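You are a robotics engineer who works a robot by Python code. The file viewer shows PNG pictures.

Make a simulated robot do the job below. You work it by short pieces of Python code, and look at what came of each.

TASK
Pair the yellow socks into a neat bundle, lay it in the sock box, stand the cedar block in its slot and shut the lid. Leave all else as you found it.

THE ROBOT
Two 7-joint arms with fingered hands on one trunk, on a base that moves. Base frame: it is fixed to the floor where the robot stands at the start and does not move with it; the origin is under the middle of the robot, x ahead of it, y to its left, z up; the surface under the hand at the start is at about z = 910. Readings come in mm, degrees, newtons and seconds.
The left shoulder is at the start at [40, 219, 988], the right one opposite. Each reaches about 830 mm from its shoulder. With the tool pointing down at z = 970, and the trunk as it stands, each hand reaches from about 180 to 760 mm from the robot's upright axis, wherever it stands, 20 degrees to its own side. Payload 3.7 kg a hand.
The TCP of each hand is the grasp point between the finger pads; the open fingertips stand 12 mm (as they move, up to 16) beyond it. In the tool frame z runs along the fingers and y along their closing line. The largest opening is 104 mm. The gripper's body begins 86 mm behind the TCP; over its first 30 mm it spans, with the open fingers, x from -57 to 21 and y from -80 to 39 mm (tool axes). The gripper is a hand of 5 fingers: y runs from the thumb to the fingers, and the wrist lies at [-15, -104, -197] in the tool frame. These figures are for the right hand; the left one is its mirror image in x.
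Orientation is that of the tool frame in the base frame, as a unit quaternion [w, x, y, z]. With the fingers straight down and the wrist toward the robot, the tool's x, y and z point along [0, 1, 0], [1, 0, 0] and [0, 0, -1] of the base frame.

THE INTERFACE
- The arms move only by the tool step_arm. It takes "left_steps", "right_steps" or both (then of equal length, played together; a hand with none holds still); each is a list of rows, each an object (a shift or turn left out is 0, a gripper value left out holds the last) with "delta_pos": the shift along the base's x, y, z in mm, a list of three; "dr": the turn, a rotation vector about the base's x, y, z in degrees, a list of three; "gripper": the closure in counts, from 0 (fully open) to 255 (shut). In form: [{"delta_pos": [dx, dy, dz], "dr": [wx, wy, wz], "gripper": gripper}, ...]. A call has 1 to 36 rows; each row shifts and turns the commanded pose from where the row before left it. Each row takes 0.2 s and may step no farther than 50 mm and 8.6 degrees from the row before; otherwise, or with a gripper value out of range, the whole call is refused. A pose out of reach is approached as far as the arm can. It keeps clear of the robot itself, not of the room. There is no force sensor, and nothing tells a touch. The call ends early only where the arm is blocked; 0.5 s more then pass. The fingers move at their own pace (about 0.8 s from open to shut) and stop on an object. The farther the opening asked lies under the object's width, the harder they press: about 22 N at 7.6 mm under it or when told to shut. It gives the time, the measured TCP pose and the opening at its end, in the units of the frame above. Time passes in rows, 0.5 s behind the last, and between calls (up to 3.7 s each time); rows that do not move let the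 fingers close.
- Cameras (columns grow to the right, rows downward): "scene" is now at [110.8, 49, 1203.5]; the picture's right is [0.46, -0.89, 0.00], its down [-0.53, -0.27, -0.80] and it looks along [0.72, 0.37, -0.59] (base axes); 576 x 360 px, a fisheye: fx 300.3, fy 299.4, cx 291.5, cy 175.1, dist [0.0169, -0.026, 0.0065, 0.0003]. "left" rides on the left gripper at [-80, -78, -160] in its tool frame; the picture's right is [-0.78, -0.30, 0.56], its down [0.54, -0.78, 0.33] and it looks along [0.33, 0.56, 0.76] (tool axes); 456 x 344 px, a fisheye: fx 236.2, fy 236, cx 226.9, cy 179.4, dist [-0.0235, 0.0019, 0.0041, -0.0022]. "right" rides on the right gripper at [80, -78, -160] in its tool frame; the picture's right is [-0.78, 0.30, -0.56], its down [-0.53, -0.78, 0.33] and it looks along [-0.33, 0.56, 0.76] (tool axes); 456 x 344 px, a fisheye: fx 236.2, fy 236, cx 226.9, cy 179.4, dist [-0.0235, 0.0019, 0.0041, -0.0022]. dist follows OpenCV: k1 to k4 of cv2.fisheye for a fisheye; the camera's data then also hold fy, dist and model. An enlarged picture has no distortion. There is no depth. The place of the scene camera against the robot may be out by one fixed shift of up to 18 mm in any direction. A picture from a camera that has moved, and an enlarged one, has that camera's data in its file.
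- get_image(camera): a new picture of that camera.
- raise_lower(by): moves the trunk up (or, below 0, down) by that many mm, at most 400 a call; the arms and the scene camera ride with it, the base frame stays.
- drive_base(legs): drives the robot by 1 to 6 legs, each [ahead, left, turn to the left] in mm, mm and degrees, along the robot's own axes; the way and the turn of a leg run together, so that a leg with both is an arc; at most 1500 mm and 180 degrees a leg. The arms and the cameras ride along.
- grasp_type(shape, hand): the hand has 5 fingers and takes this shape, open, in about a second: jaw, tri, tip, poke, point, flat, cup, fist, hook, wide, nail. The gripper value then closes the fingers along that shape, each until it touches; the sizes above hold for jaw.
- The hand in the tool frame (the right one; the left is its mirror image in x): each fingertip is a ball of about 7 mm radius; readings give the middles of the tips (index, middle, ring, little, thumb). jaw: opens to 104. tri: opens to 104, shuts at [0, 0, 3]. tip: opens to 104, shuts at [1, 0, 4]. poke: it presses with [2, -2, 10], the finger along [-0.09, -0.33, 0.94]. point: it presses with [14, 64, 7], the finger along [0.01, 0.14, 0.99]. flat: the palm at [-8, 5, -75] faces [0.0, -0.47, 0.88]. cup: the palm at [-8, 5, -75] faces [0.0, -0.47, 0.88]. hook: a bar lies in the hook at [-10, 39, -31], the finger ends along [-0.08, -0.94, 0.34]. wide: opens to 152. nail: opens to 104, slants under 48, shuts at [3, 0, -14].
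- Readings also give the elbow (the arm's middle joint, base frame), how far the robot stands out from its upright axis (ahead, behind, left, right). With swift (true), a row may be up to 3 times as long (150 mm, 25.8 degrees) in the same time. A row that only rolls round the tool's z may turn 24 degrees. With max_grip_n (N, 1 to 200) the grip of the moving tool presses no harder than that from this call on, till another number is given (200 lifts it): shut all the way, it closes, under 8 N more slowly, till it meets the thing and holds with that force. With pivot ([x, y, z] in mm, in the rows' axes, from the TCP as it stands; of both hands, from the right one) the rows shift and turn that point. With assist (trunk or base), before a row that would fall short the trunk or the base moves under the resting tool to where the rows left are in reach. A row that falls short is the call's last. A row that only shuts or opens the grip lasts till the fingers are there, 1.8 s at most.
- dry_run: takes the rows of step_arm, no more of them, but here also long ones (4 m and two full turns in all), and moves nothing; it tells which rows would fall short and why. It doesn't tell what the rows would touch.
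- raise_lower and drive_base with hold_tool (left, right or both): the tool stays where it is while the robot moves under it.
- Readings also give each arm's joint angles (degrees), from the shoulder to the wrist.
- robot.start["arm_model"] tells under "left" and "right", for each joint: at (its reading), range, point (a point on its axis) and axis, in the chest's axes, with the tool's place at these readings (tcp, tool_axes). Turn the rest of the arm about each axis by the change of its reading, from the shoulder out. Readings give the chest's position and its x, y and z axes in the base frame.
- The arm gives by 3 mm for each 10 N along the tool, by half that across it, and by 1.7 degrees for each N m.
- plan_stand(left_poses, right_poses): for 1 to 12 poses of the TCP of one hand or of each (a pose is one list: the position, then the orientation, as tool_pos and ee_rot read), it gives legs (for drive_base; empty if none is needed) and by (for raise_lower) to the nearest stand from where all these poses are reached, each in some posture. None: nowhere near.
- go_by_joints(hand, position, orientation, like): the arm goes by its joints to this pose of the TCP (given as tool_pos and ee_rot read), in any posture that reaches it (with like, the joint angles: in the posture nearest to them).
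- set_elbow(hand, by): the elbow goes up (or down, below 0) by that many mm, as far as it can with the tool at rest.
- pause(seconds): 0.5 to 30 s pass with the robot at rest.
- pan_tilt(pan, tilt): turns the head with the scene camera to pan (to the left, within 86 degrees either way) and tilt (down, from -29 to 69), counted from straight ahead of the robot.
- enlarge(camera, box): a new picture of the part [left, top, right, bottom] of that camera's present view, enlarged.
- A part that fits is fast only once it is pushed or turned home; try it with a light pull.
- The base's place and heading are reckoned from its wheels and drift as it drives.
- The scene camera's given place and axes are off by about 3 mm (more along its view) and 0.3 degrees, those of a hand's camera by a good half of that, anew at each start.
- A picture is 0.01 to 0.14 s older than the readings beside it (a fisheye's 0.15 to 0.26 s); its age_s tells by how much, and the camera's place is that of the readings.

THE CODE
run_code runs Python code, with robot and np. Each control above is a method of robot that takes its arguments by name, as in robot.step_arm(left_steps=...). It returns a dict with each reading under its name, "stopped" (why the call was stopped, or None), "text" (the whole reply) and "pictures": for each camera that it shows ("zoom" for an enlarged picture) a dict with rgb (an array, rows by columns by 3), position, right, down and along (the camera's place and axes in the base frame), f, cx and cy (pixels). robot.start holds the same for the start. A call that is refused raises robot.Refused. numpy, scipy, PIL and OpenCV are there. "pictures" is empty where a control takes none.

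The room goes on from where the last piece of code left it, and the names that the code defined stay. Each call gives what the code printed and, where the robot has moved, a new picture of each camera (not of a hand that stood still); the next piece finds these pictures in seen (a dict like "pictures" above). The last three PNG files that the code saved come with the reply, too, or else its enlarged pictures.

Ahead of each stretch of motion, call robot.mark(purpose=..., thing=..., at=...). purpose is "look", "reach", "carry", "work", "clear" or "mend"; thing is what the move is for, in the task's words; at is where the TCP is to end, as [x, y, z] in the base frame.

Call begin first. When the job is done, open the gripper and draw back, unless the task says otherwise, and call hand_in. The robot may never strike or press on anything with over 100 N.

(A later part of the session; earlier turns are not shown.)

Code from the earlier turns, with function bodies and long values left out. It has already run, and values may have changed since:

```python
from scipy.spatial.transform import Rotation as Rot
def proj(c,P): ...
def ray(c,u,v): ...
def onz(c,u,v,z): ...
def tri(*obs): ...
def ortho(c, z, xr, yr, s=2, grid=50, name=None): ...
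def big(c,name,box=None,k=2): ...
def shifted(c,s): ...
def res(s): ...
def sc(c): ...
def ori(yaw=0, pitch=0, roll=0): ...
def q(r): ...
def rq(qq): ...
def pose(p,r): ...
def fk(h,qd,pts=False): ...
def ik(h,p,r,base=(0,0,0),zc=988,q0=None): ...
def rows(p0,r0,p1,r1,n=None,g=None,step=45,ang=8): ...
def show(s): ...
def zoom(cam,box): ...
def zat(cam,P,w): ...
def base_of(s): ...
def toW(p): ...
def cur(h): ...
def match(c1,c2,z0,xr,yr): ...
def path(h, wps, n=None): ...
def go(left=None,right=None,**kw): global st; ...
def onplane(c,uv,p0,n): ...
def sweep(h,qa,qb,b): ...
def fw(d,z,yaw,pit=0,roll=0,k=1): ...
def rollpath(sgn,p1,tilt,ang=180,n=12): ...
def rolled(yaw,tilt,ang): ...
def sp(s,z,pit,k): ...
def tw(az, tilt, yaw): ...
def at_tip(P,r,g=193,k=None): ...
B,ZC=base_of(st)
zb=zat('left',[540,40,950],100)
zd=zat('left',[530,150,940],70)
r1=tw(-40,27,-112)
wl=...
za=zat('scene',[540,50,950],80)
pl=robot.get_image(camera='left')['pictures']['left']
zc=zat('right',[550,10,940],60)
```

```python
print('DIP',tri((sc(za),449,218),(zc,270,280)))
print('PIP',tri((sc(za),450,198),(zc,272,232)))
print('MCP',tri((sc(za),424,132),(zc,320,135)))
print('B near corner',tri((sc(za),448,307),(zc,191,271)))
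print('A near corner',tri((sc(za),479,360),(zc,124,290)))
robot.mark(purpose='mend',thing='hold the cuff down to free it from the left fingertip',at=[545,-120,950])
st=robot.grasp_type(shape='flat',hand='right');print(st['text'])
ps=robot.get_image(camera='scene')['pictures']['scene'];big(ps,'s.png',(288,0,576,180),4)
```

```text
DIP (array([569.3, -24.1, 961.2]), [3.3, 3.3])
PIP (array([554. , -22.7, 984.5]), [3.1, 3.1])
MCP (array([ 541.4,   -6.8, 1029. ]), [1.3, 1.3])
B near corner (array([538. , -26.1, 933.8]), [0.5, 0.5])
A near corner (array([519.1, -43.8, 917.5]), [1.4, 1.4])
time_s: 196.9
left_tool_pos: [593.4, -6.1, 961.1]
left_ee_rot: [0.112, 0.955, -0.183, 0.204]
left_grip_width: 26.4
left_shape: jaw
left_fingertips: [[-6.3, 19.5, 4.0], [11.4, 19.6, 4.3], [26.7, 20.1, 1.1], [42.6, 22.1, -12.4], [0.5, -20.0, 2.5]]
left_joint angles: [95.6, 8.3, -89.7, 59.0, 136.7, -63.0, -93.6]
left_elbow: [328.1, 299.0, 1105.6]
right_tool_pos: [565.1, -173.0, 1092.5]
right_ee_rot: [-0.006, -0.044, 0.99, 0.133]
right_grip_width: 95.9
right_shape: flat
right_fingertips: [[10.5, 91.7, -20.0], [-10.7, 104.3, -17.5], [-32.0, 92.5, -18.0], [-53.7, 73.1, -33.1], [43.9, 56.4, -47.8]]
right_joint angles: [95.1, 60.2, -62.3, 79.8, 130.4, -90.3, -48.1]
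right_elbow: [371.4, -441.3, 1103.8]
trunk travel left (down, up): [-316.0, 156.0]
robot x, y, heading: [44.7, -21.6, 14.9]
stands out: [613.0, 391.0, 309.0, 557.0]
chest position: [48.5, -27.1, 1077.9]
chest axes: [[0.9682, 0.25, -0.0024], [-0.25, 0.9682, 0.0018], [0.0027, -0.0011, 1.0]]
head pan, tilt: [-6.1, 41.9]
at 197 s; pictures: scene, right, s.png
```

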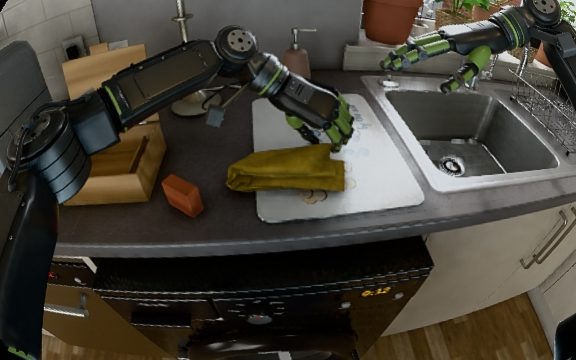

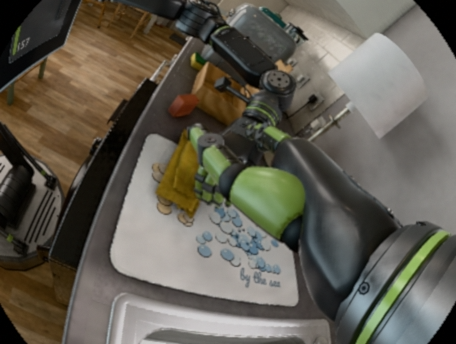

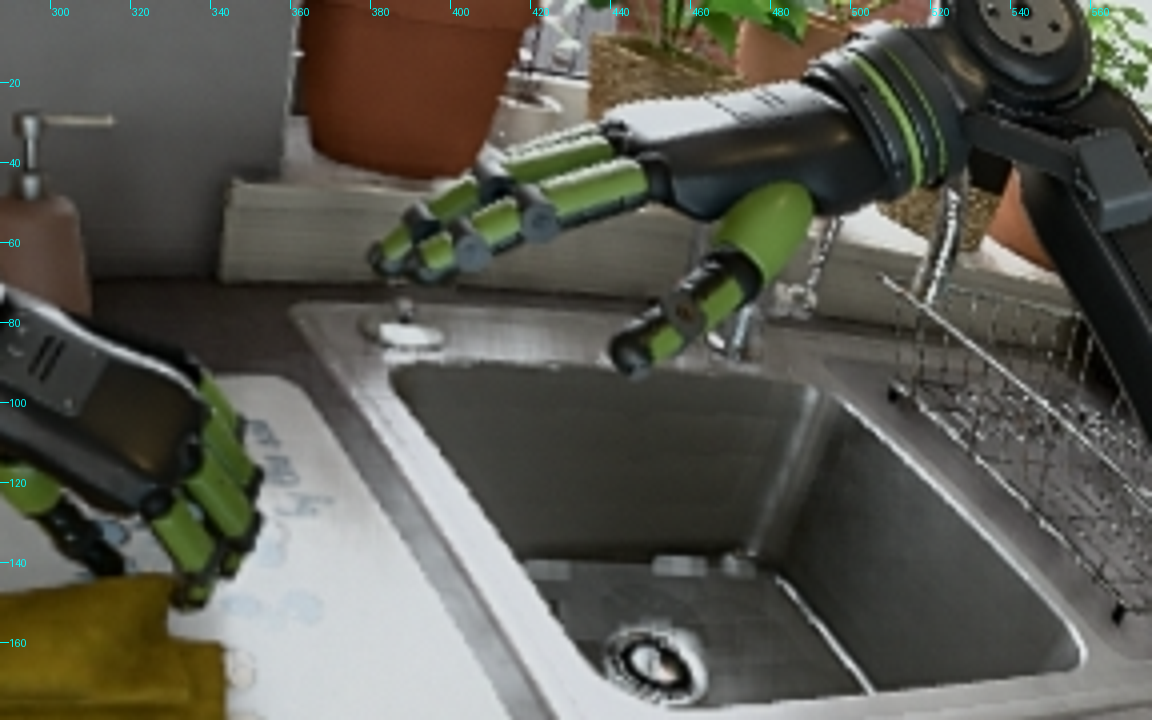

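```python
MID=np.array([-10.7,104.3,-17.5])
def at_mid(P,r,k=None): return (np.array(P,float)-r.apply(MID),r,None,k)
rr=ori(45,-3)
wr=[at_mid((535,-60,1040),ori(68,6),4),at_mid((530,-25,965),rr,4),at_mid((553,1,945),rr,2),at_mid((555,3,936),rr,2)]
rl=tw(-40,14,-112)
wl=[at_tip((584,-23,958),tw(-40,20,-112),193,4),at_tip((585,-23,961),rl,193,4),at_tip((585,-23,961),rl,193,4)]
print(robot.dry_run(left_steps=path('left',wl),right_steps=path('right',wr))['text'])
for w in wr: print(w[0].round(),ik('right',w[0],w[1],B,ZC,st['right_joint angles']))
print(max(np.linalg.norm(o['dr']) for o in path('right',wr)),max(np.linalg.norm(o['delta_pos']) for o in path('right',wr)))
p,r=cur('right');print(p+r.apply(MID))
```

```text
every row is in reach
left fingertips at the last pose, as now bent (base frame): [[585.0, -21.0, 966.0], [600.0, -27.0, 970.0], [614.0, -33.0, 976.0], [624.0, -38.0, 993.0], [605.0, 13.0, 965.0]]
right fingertips at the last pose, as now bent (base frame): [[529.0, 13.0, 938.0], [553.0, 5.0, 936.0], [560.0, -18.0, 936.0], [562.0, -46.0, 952.0], [482.0, 12.0, 968.0]]
[ 487. -150. 1012.] (array([ 91.,  77., -66., 121., 108., -68.,  -6.]), 0.0)
[448. -92. 953.] (array([ 85.,  62., -65., 136.,  79., -81.,  44.]), 0.0)
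[471. -66. 933.] (array([ 80.,  56., -66., 131.,  73., -81.,  43.]), 0.0)
[473. -64. 924.] (array([ 78.,  56., -66., 131.,  71., -80.,  43.]), 0.0)
7.153718018352355 28.66987045060528
[ 567.24832215  -76.44557499 1136.90560464]
at 197 s; pictures: scene
```

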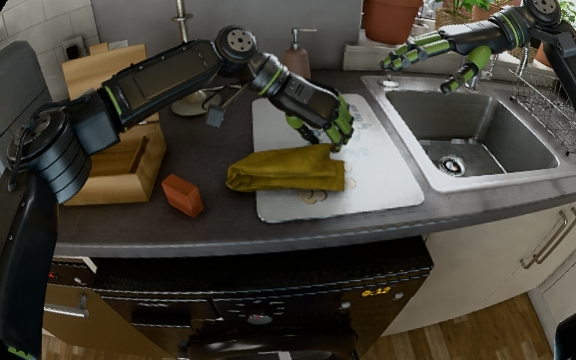

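```python
wr=[at_mid((520,-75,1045),ori(68,6),4),at_mid((515,-28,972),rr,4),at_mid((548,-1,952),rr,2)]
wl=[at_tip((584,-23,958),tw(-40,20,-112),193,3),at_tip((585,-23,960),rl,193,3),at_tip((585,-23,960),rl,193,4)]
robot.mark(purpose='mend',thing='hold the cuff down to free it from the left fingertip',at=wr[-1][0].round().tolist())
go(left=wl,right=wr)
za=zat('scene',[540,0,950],80);big(za,'a.png',None,2)
zb=zat('left',[555,-10,945],80);big(zb,'b.png',None,2)
print(st['right_fingertips'])
```

```text
stopped None t 199.4
left [597.6, -4.4, 968.6] yaw,-pitch,roll [-112.7   -4.7   13.4] w 26.4 [98.6, -4.5, -91.4, 36.0, 137.9, -81.0, -91.6]
right [464.2, -64.6, 937.5] yaw,-pitch,roll [44.9  3.4 -0.1] w 0.1 [92.0, 56.9, -77.6, 131.4, 76.4, -76.0, 45.7]
[[10.5, 93.3, -21.5], [-10.2, 106.2, -20.6], [-33.1, 98.0, -23.6], [-55.8, 75.0, -36.0], [41.1, 57.1, -46.9]]
at 199 s; pictures: scene, right, left, a.png, b.png
```

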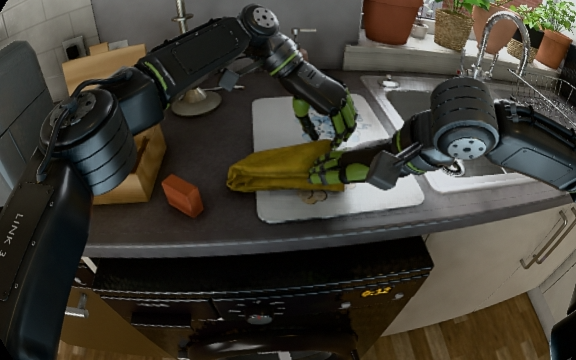

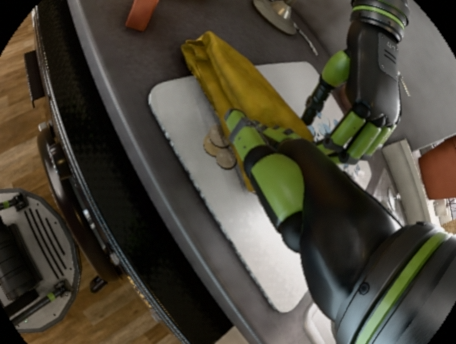

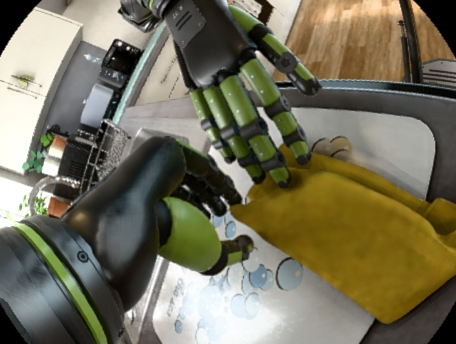

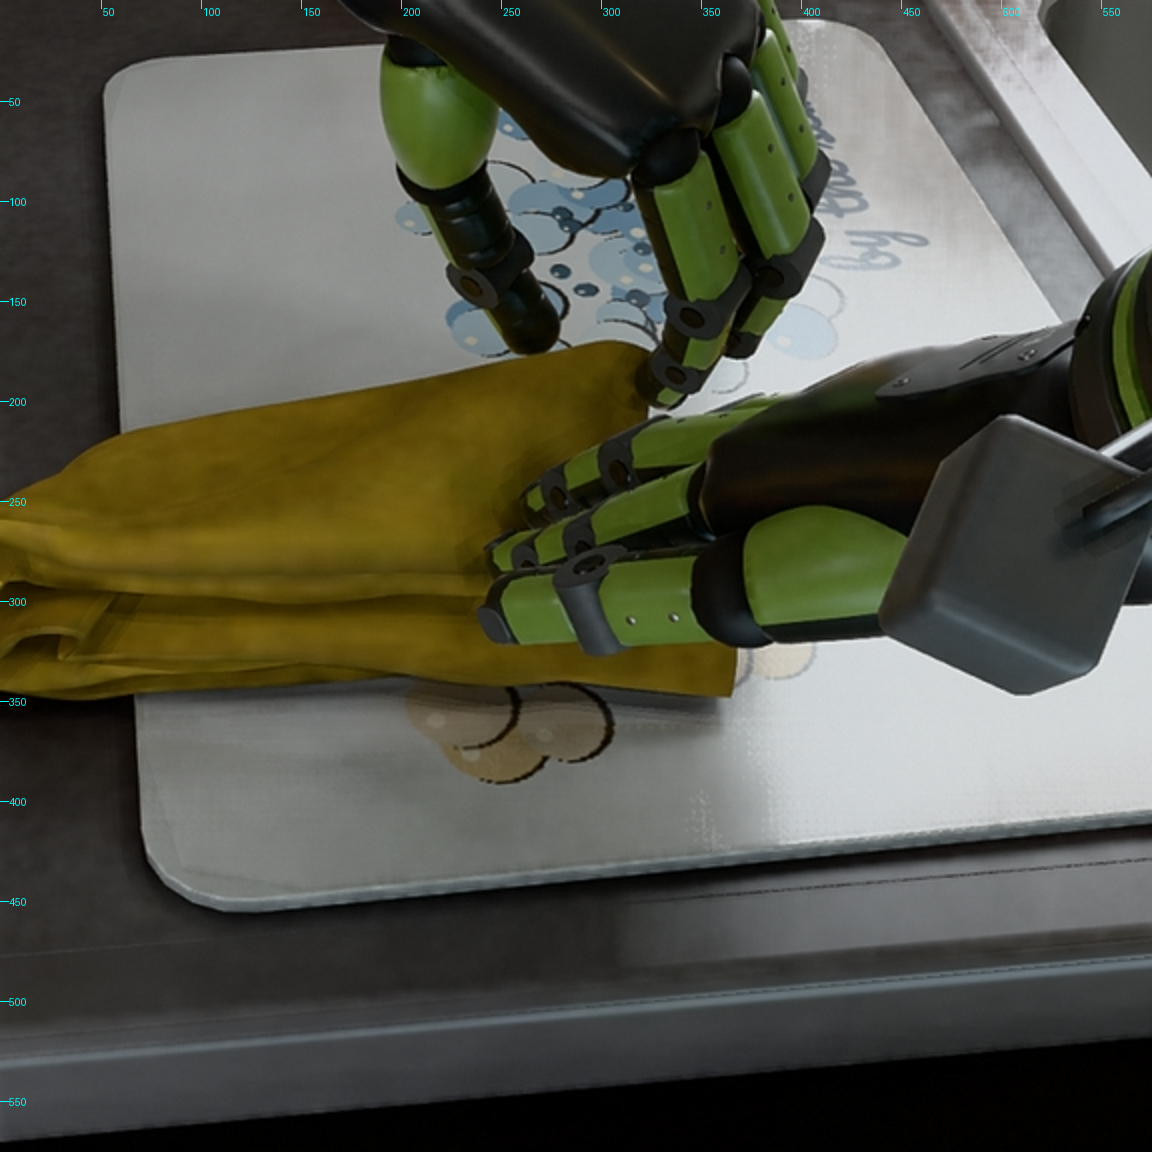

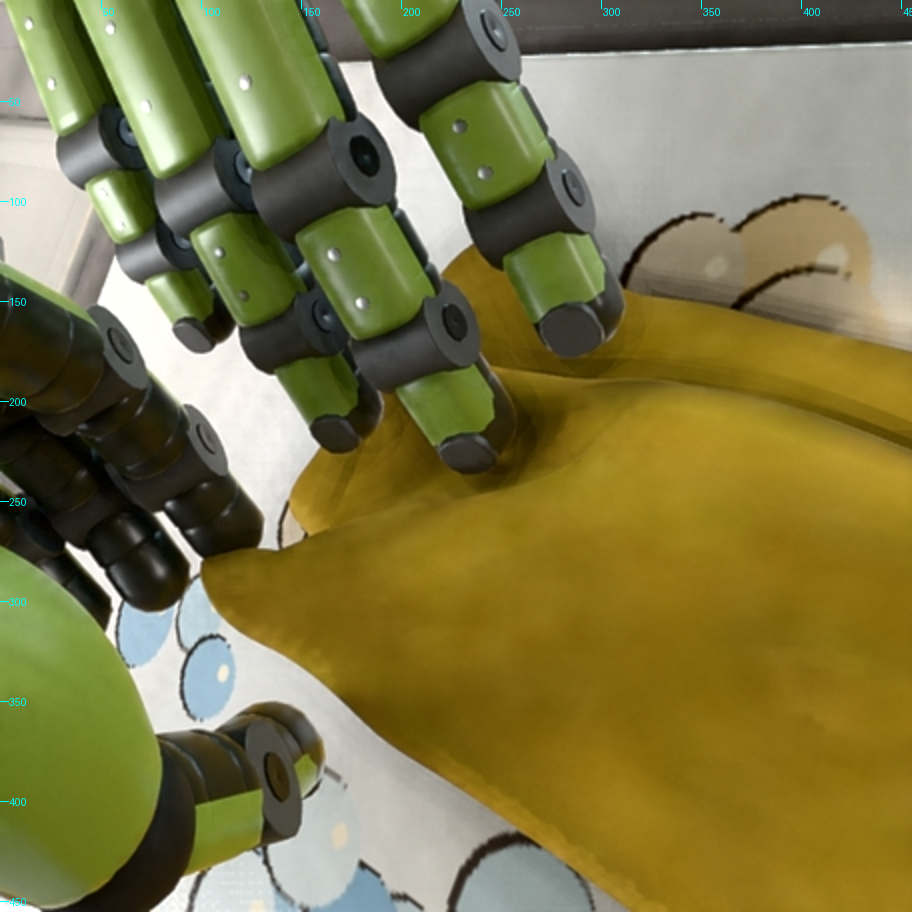

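```python
MID=np.array([-10.2,106.2,-20.6])
wr=[at_mid((556,4,943),rr,1),at_mid((557,4,932),rr,2),at_mid((557,4,932),rr,5)]
wl=[at_tip((585,-23,960),rl,193,4),at_tip((586,-24,990),tw(-40,18,-112),193,4)]
robot.mark(purpose='mend',thing='free the cuff from the left fingertip',at=wl[-1][0].round().tolist())
go(left=wl,right=wr)
p,r=cur('right');print(p+r.apply(st['right_fingertips']))
za=zat('scene',[540,0,950],80);big(za,'a.png',None,2)
zb=zat('left',[565,-10,945],70);big(zb,'b.png',None,2)
```

```text
stopped None t 202.1
left [595.9, -6.4, 997.6] yaw,-pitch,roll [-113.1   -5.    17. ] w 26.4 [100.5, -1.4, -88.9, 41.6, 137.1, -78.5, -90.1]
right [473.8, -63.8, 919.0] yaw,-pitch,roll [45.1  2.6  0.3] w 0.1 [88.8, 57.5, -78.9, 130.7, 72.3, -72.9, 45.0]
[[532.93990338  10.23110203 936.29906821]
 [556.67394506   3.6036277  933.03995027]
 [565.78743398 -17.03225217 938.1099386 ]
 [567.48709295 -49.12303341 951.27933187]
 [486.64681355   6.95811076 963.46885588]]
at 202 s; pictures: scene, right, left, a.png, b.png
```

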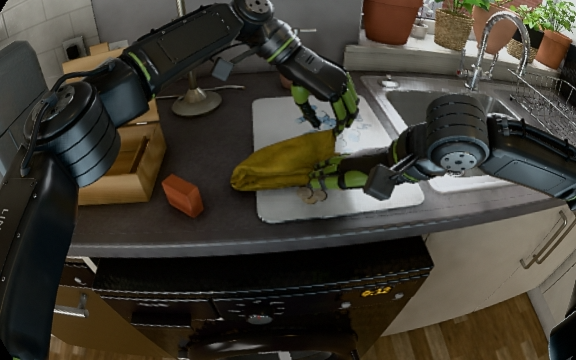

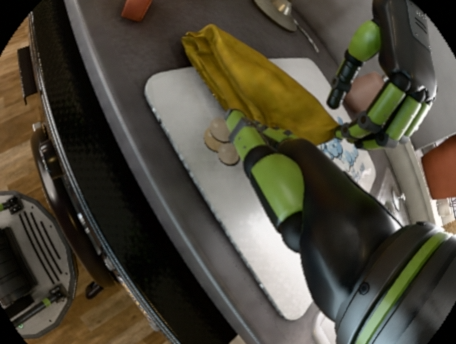

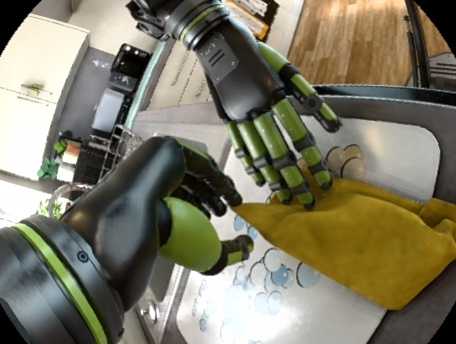

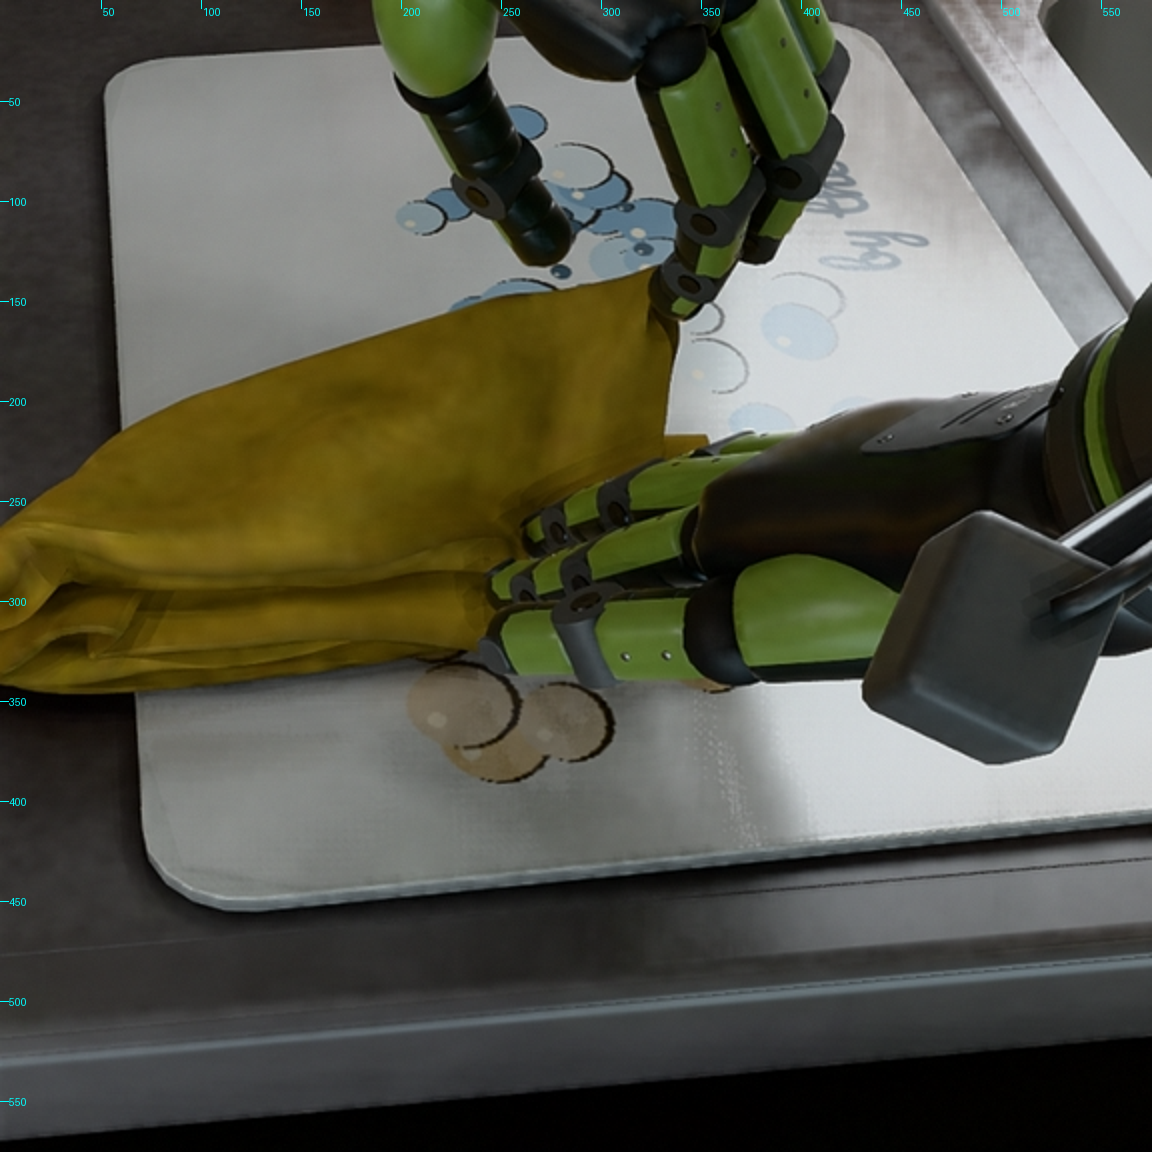

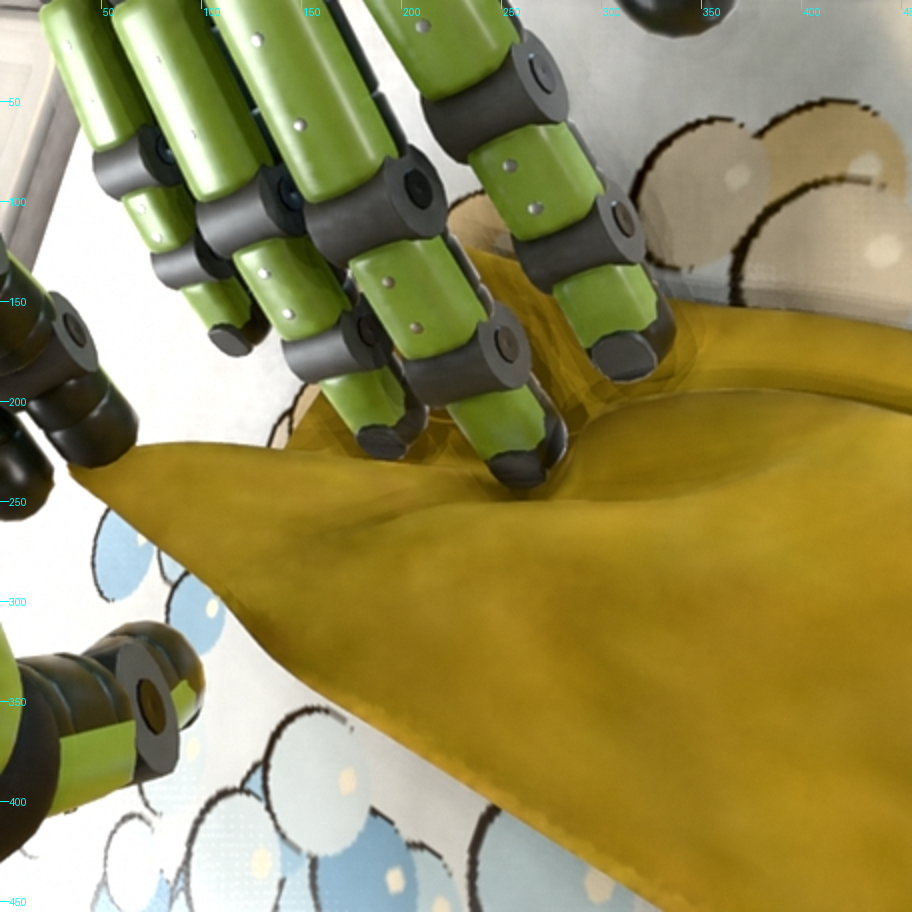

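```python
p,r=cur('left');T=p+r.apply([-6.3,19.5,4.0]);print(T)
za=zat('scene',T,22);big(za,'a.png',None,1.5)
zb=zat('left',T,25);big(zb,'b.png',None,2)
zc=zat('right',T,25);big(zc,'c.png',None,2)
```

```text
[583.63175708 -22.82970508 993.66363027]
at 202 s; pictures: a.png, b.png, c.png
```

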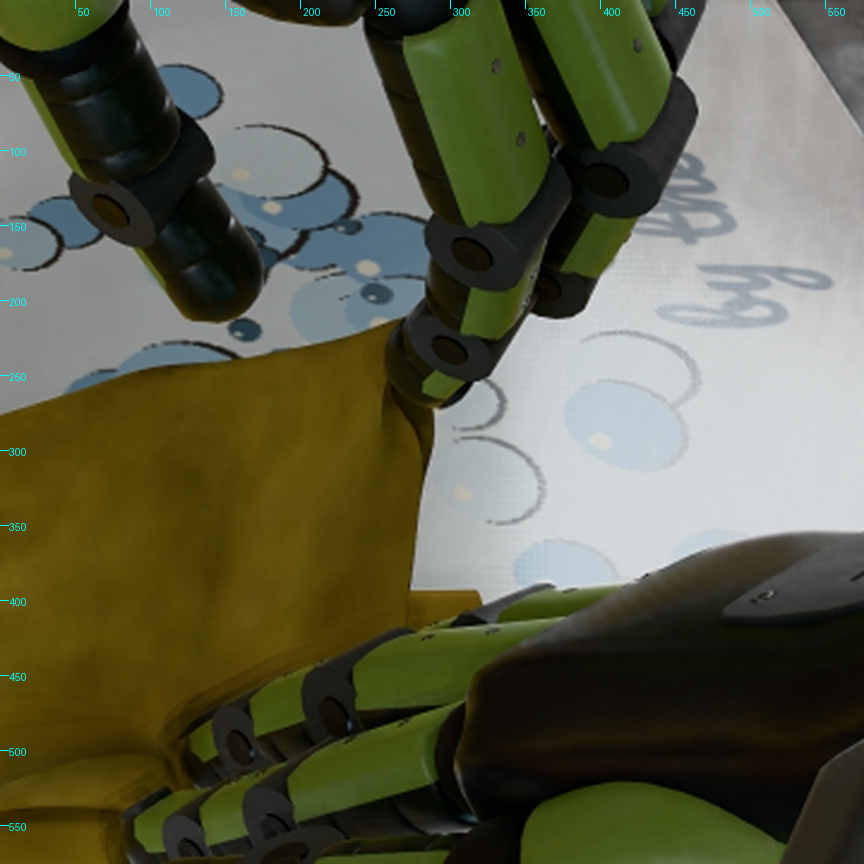

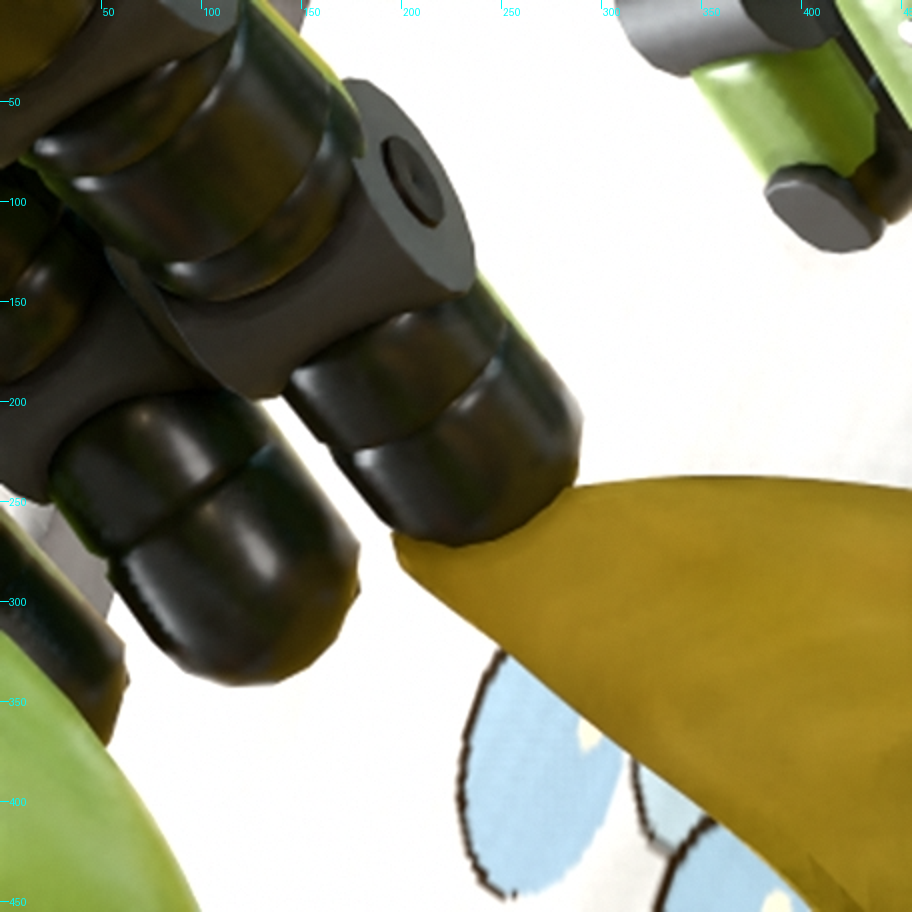

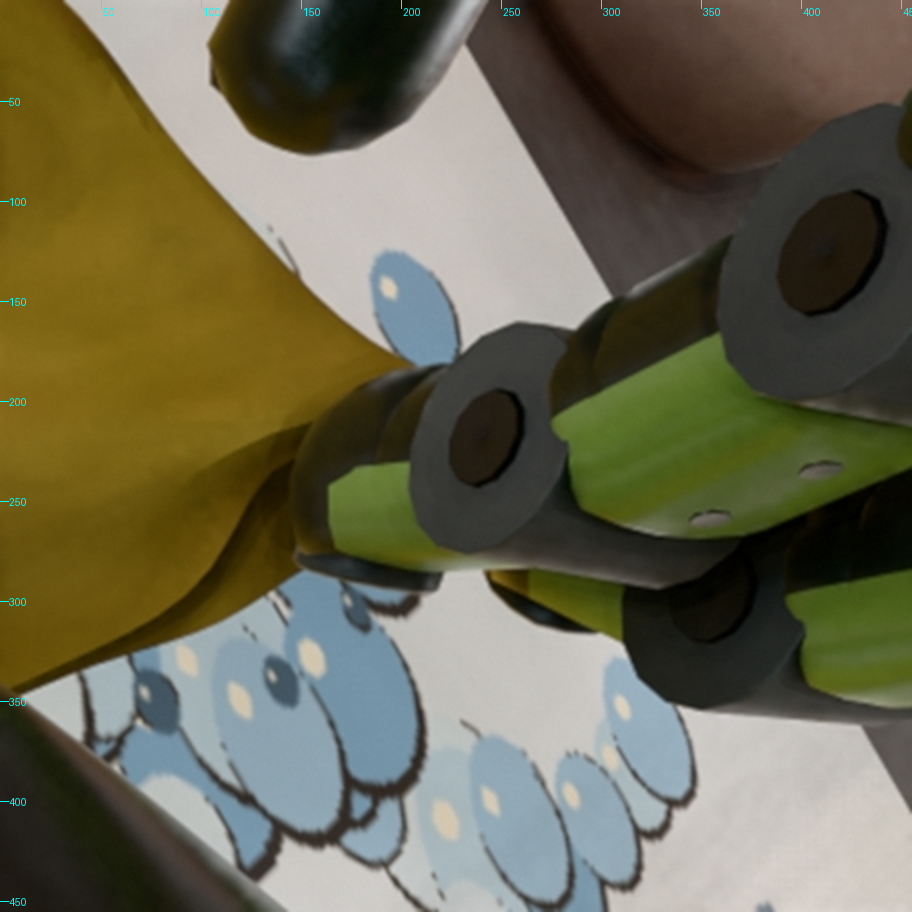

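```python
rl2=tw(-110,14,-112)
rr2=ori(45,-3,0)
pr0,rr0=cur('right')
# right: 9 mm lower, ring-finger side a little down
rr2=Rot.from_rotvec(np.radians(7)*np.array([np.cos(np.radians(45)),np.sin(np.radians(45)),0]))*rr0
mid=pr0+rr0.apply(MID)
print((rr2.apply(st['right_fingertips'])-rr2.apply(MID)).round(1))
wr=[at_mid(mid+[0,0,-9],rr2,3),at_mid(mid+[0,0,-9],rr2,7)]
wl=[at_tip((572,-16,990),rl2,193,3),at_tip((568,-15,1012),rl2,193,4),at_tip((568,-15,1012),rl2,193,3)]
print(robot.dry_run(left_steps=path('left',wl),right_steps=path('right',wr))['text'])
print(ik('left',wl[-1][0],rl2,B,ZC,st['left_joint angles']))
```

```text
[[-23.5   5.3   4.1]
 [ -0.1  -1.   -1.8]
 [  9.3 -21.9   0.7]
 [ 12.  -55.   10.9]
 [-67.3  -0.5  34.8]]
left hand would fall short: row 3 (row 3: the arm is stretched; short by 4.0 mm and 6.0 degrees; no clear posture reaches the last pose from here; it does with the base 100.0 mm ahead and 0.0 to the left; it does with the tool turned by [12.0, -27.0, 5.0] degrees about the base axes; with assist the robot looks for a place from which the rows are in reach)
left fingertips at the last pose, as now bent (base frame): [[568.0, -14.0, 1016.0], [584.0, -21.0, 1016.0], [599.0, -26.0, 1019.0], [613.0, -30.0, 1033.0], [588.0, 20.0, 1007.0]]
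right fingertips at the last pose, as now bent (base frame): [[533.0, 10.0, 929.0], [557.0, 3.0, 924.0], [567.0, -19.0, 927.0], [568.0, -51.0, 937.0], [490.0, 3.0, 960.0]]
(array([ 100.,  -16.,  -85.,    8.,  140., -104.,  -91.]), 14.9)
at 202 s; pictures: scene
```

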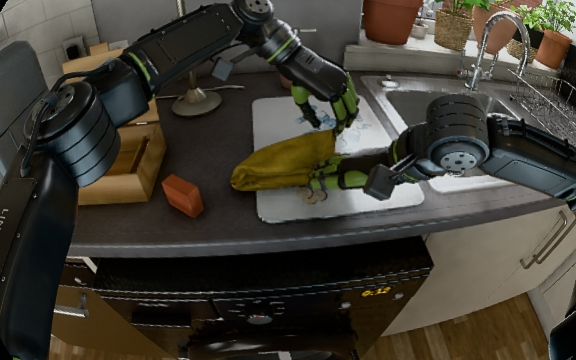

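```python
rl2=ori(-75,20,3)
print(rl2.apply([0.05,-0.55,0.83]))
wr=[at_mid(mid+[0,0,-9],rr2,3),at_mid(mid+[0,0,-9],rr2,9)]
wl=[at_tip((570,-16,992),rl2,193,6),at_tip((566,-15,1014),rl2,193,4),at_tip((566,-15,1014),rl2,193,2)]
t=robot.dry_run(left_steps=path('left',wl),right_steps=path('right',wr))['text'];print(t)
print(max(np.linalg.norm(o['dr']) for o in path('left',wl)))
if 'every row' in t and max(np.linalg.norm(o['dr']) for o in path('left',wl))<8.5:
    robot.mark(purpose='mend',thing='free the cuff from the left fingertip',at=wl[-1][0].round().tolist())
    go(left=wl,right=wr)
    p,r=cur('right');print(p+r.apply(st['right_fingertips']))
    za=zat('scene',[540,0,950],80);big(za,'a.png',None,2)
    zb=zat('left',[565,-10,960],70);big(zb,'b.png',None,2)
```

```text
[ 0.02956348  0.25042281 -0.96452808]
every row is in reach
left fingertips at the last pose, as now bent (base frame): [[565.0, -14.0, 1018.0], [582.0, -10.0, 1019.0], [596.0, -4.0, 1022.0], [609.0, 2.0, 1036.0], [561.0, 24.0, 1005.0]]
right fingertips at the last pose, as now bent (base frame): [[533.0, 10.0, 929.0], [557.0, 3.0, 924.0], [567.0, -19.0, 927.0], [568.0, -51.0, 937.0], [490.0, 3.0, 960.0]]
6.7091000363957445
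stopped None t 204.9
left [563.3, 6.6, 1014.8] yaw,-pitch,roll [-74.5 -20.3   3. ] w 25.9 [102.5, 19.4, -93.3, 77.0, 135.9, -45.2, -45.7]
right [474.0, -63.4, 912.2] yaw,-pitch,roll [45.4  2.2  6.9] w 0.1 [85.7, 60.6, -77.7, 128.5, 76.7, -66.7, 42.0]
[[534.51838006   9.08807725 931.18405465]
 [557.9111489    2.85027366 925.55216575]
 [568.11553798 -18.25704967 929.43048305]
 [569.93723327 -51.20685339 938.31540632]
 [490.44398229   3.3300305  961.45371535]]
at 205 s; pictures: scene, right, left, a.png, b.png
```

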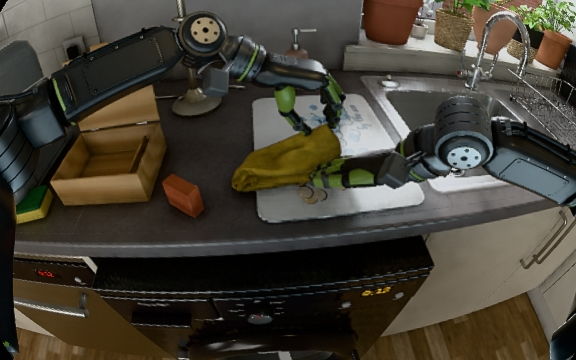

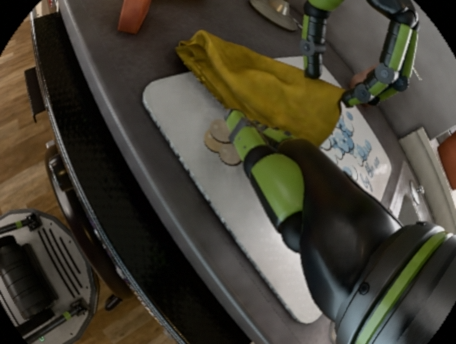

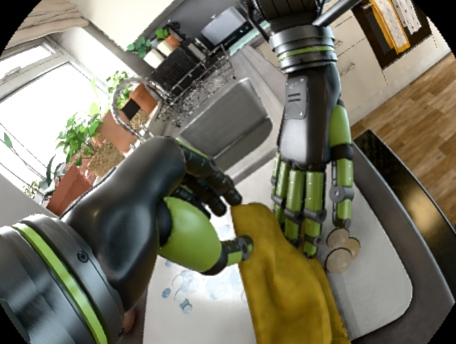

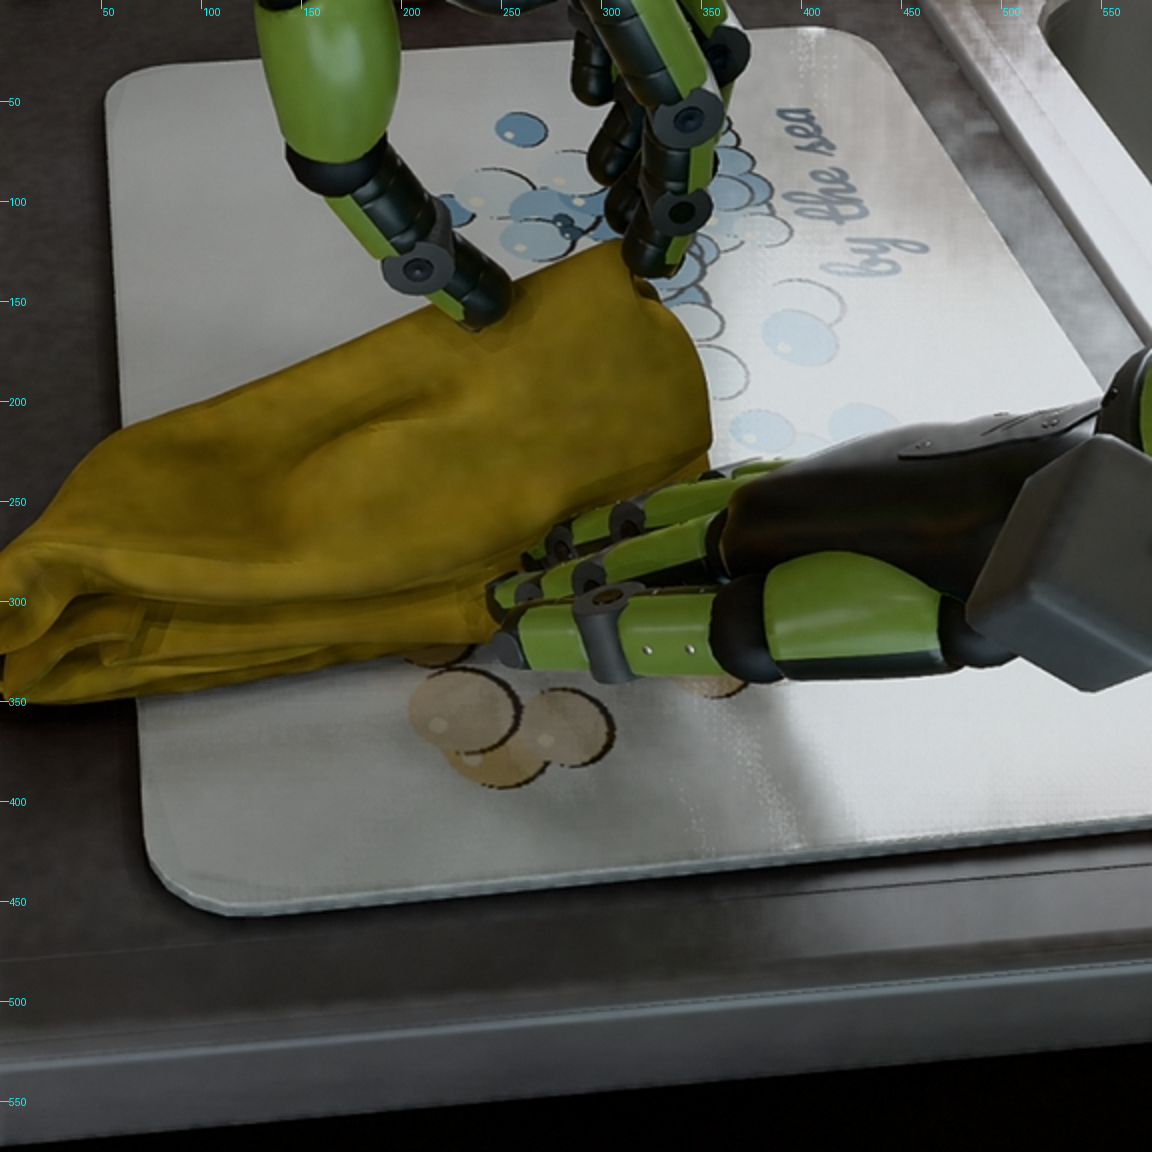

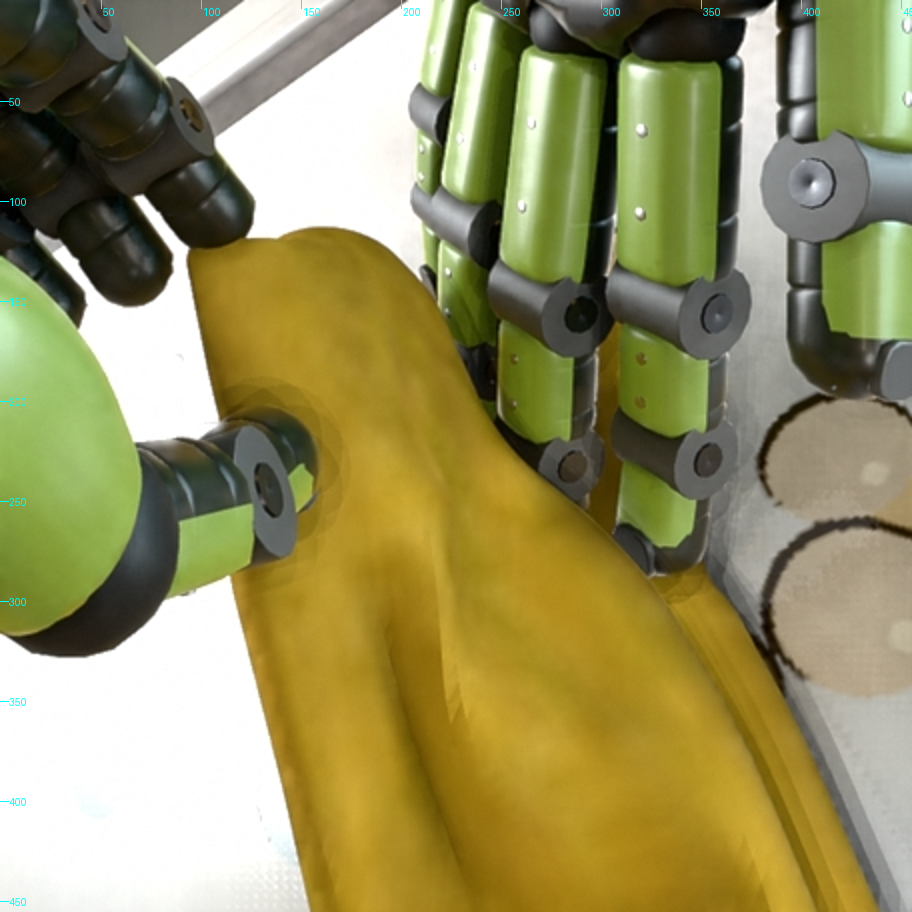

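```python
p,r=cur('right');mid=p+r.apply(MID)
wr=[at_mid(mid+[-8,-6,14],rr2,1),at_mid(mid+[-50,-55,35],rr2,3)]
robot.mark(purpose='mend',thing='take the right hand off the socks',at=wr[-1][0].round().tolist())
go(right=wr)
za=zat('scene',[540,40,950],80);big(za,'a.png',None,2)
zb=zat('left',[550,20,940],110);big(zb,'b.png',None,2)
zc=zat('right',[550,30,950],60);big(zc,'c.png',None,2)
```

```text
stopped None t 206.3
right [424.1, -116.5, 946.5] yaw,-pitch,roll [45.3  3.1  7.3] w 0.1 [89.3, 73.6, -71.9, 138.5, 88.2, -70.4, 39.1]
at 206 s; pictures: scene, right, a.png, b.png, c.png
```

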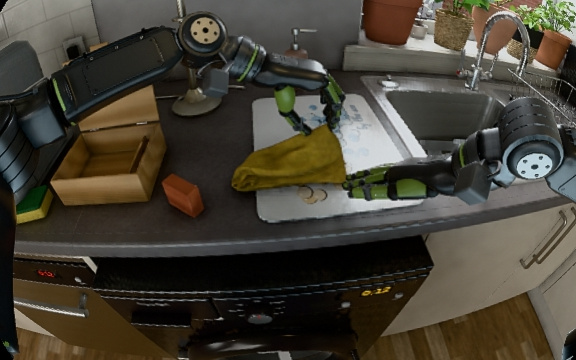

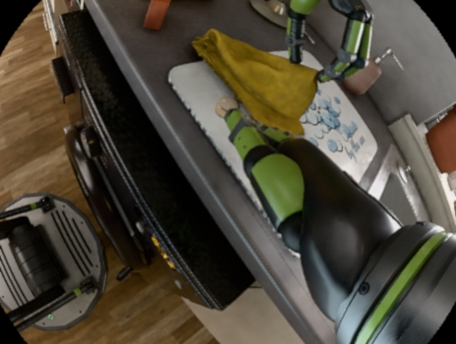

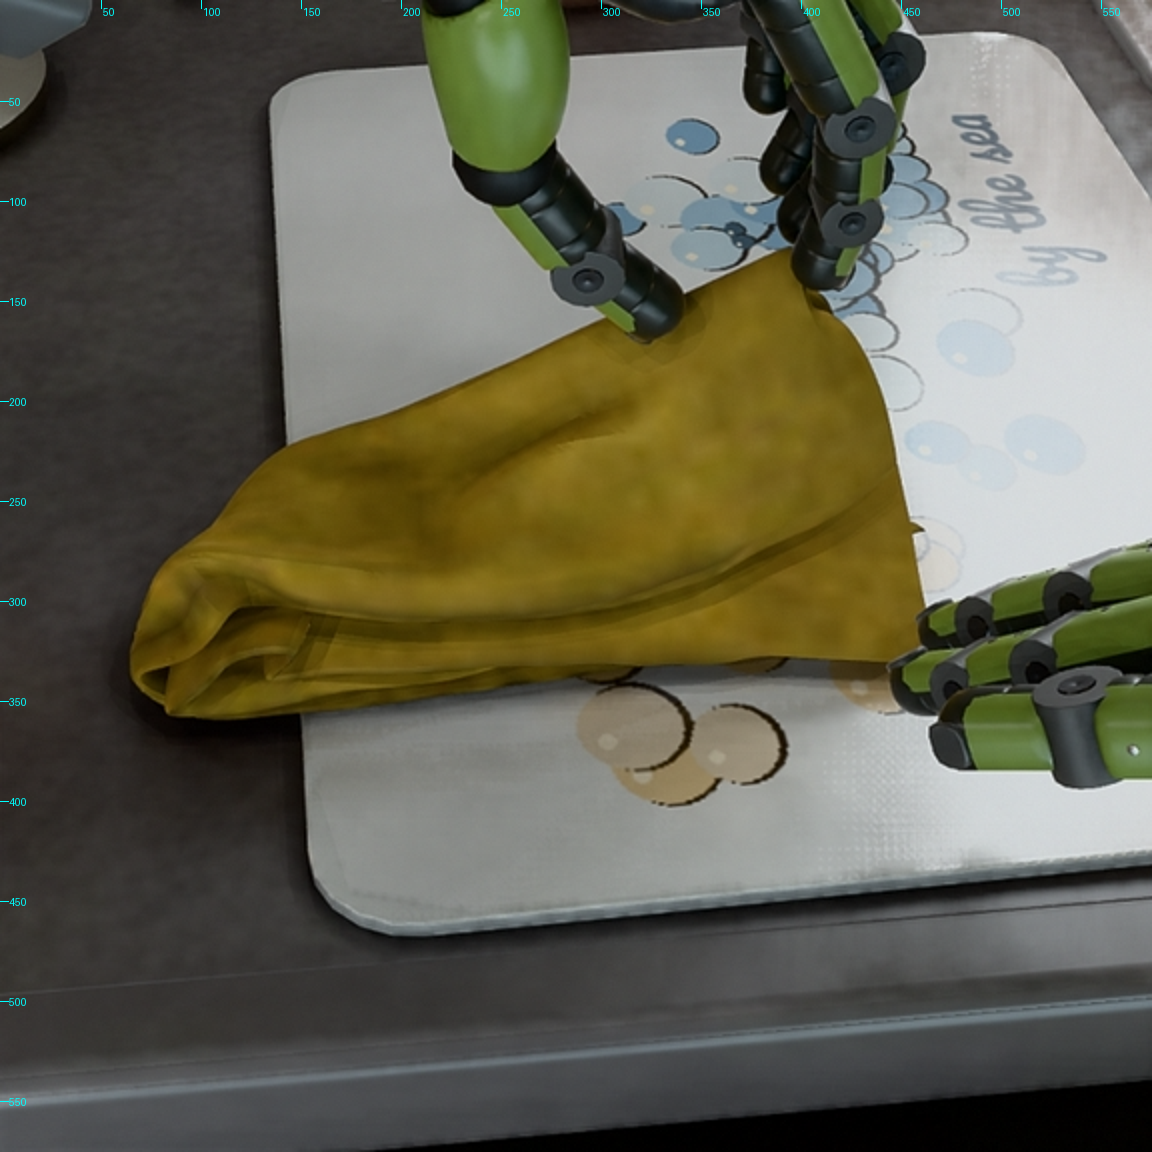

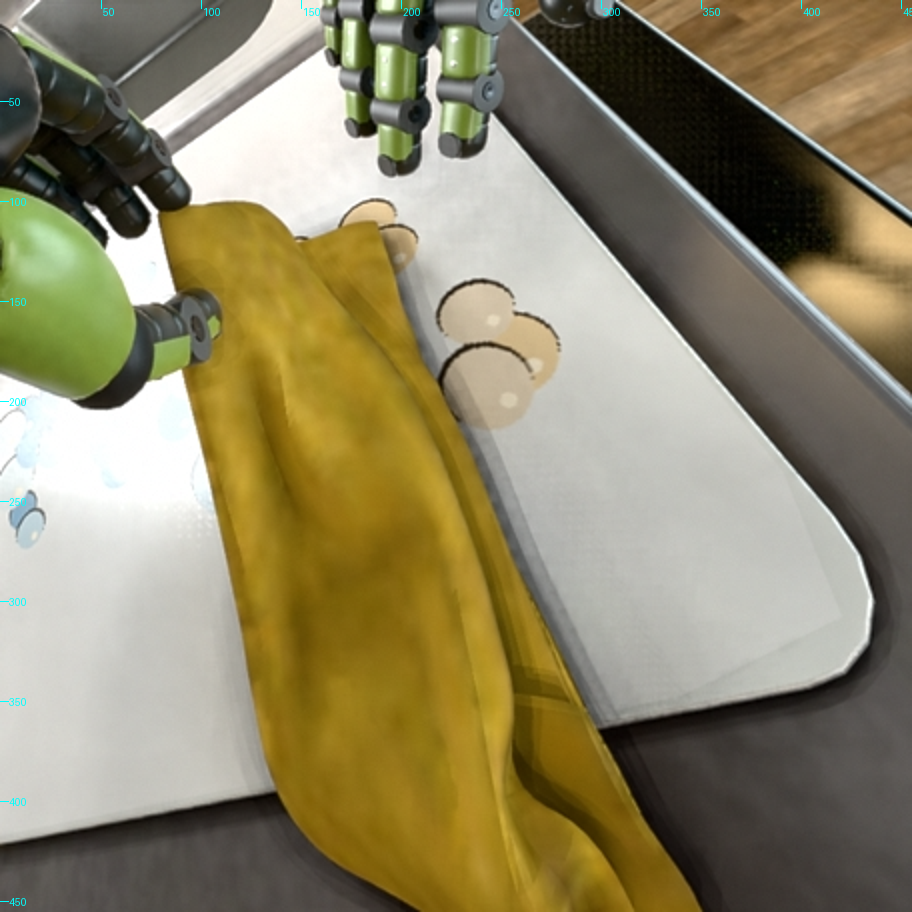

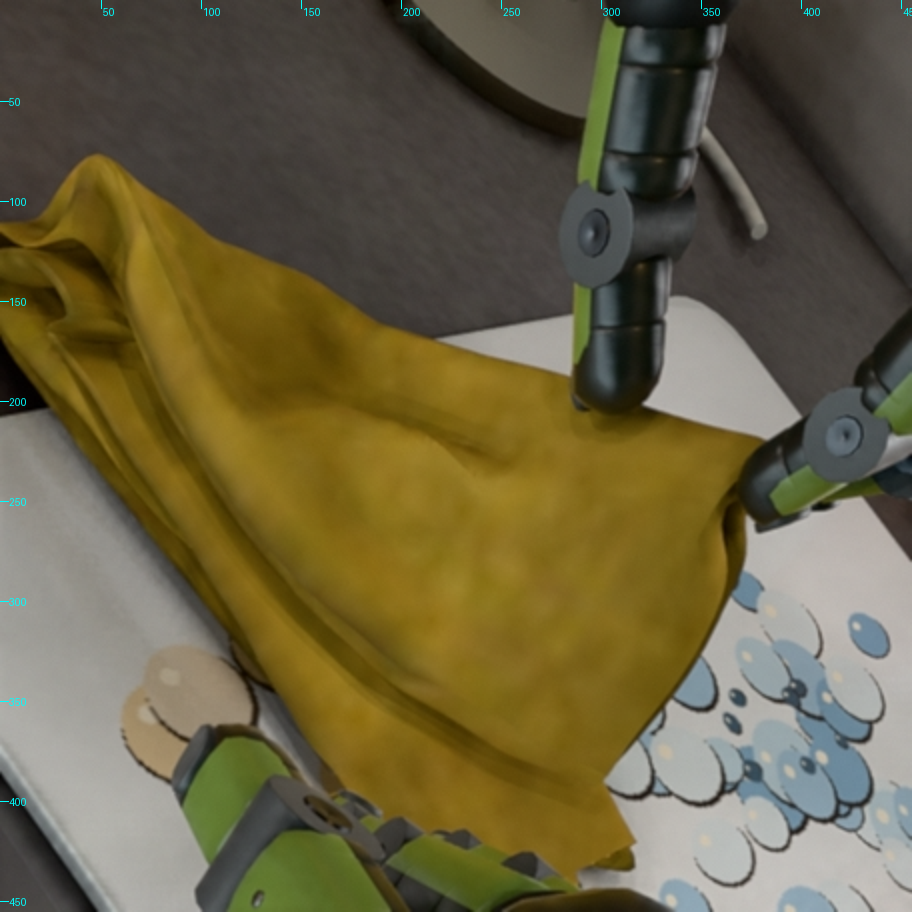

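```python
print('free corner',tri((sc(za),447,234),(zc,302,388)))
print('A near corner',tri((sc(za),464,330),(zb,188,112)) )
print('A far corner',onz(zc,316,421,926))
print('top corner',tri((sc(za),397,124),(zc,382,219),(zb,81,106)))
print('rim mid',tri((sc(za),432,178),(zc,368,285)))
print('mid crease',tri((sc(za),295,218),(zc,245,228),(zb,140,205)))
pp=np.array([593.2,-6.3,960.9]);r_=tw(-40,27,-112)
for n,P in dict(MCP=(541.4,-6.8,1029),PIP=(554,-22.7,984.5),DIP=(569.3,-24.1,961.2)).items(): print(n,r_.inv().apply(np.array(P)-pp).round())
pL,rL=cur('left')
for n,o in dict(DIP=((sc(za),426,111),(zc,422,217)),thIP=((sc(za),294,139),(zc,296,116))).items(): print(n,rL.inv().apply(tri(*o)[0]-pL).round())
```

```text
free corner (array([567.6, -34.9, 956.6]), [0.5, 0.5])
A near corner (array([535.6, -47.5, 923.1]), [0.4, 0.4])
A far corner [609.27454023 -37.26881408 926.        ]
top corner (array([ 563.9,   -5.8, 1018.8]), [1.2, 1.3, 0.4])
rim mid (array([ 552. ,  -24.6, 1004.6]), [3.5, 3.5])
mid crease (array([557.6,  38.1, 967.8]), [1.8, 4.9, 3.4])
MCP [-14.  31. -79.]
PIP [-18.  34. -30.]
DIP [-15.  26.  -3.]
DIP [-9. 26. -7.]
thIP [ -4. -33. -15.]
at 206 s; pictures: none, as the robot has not moved
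```

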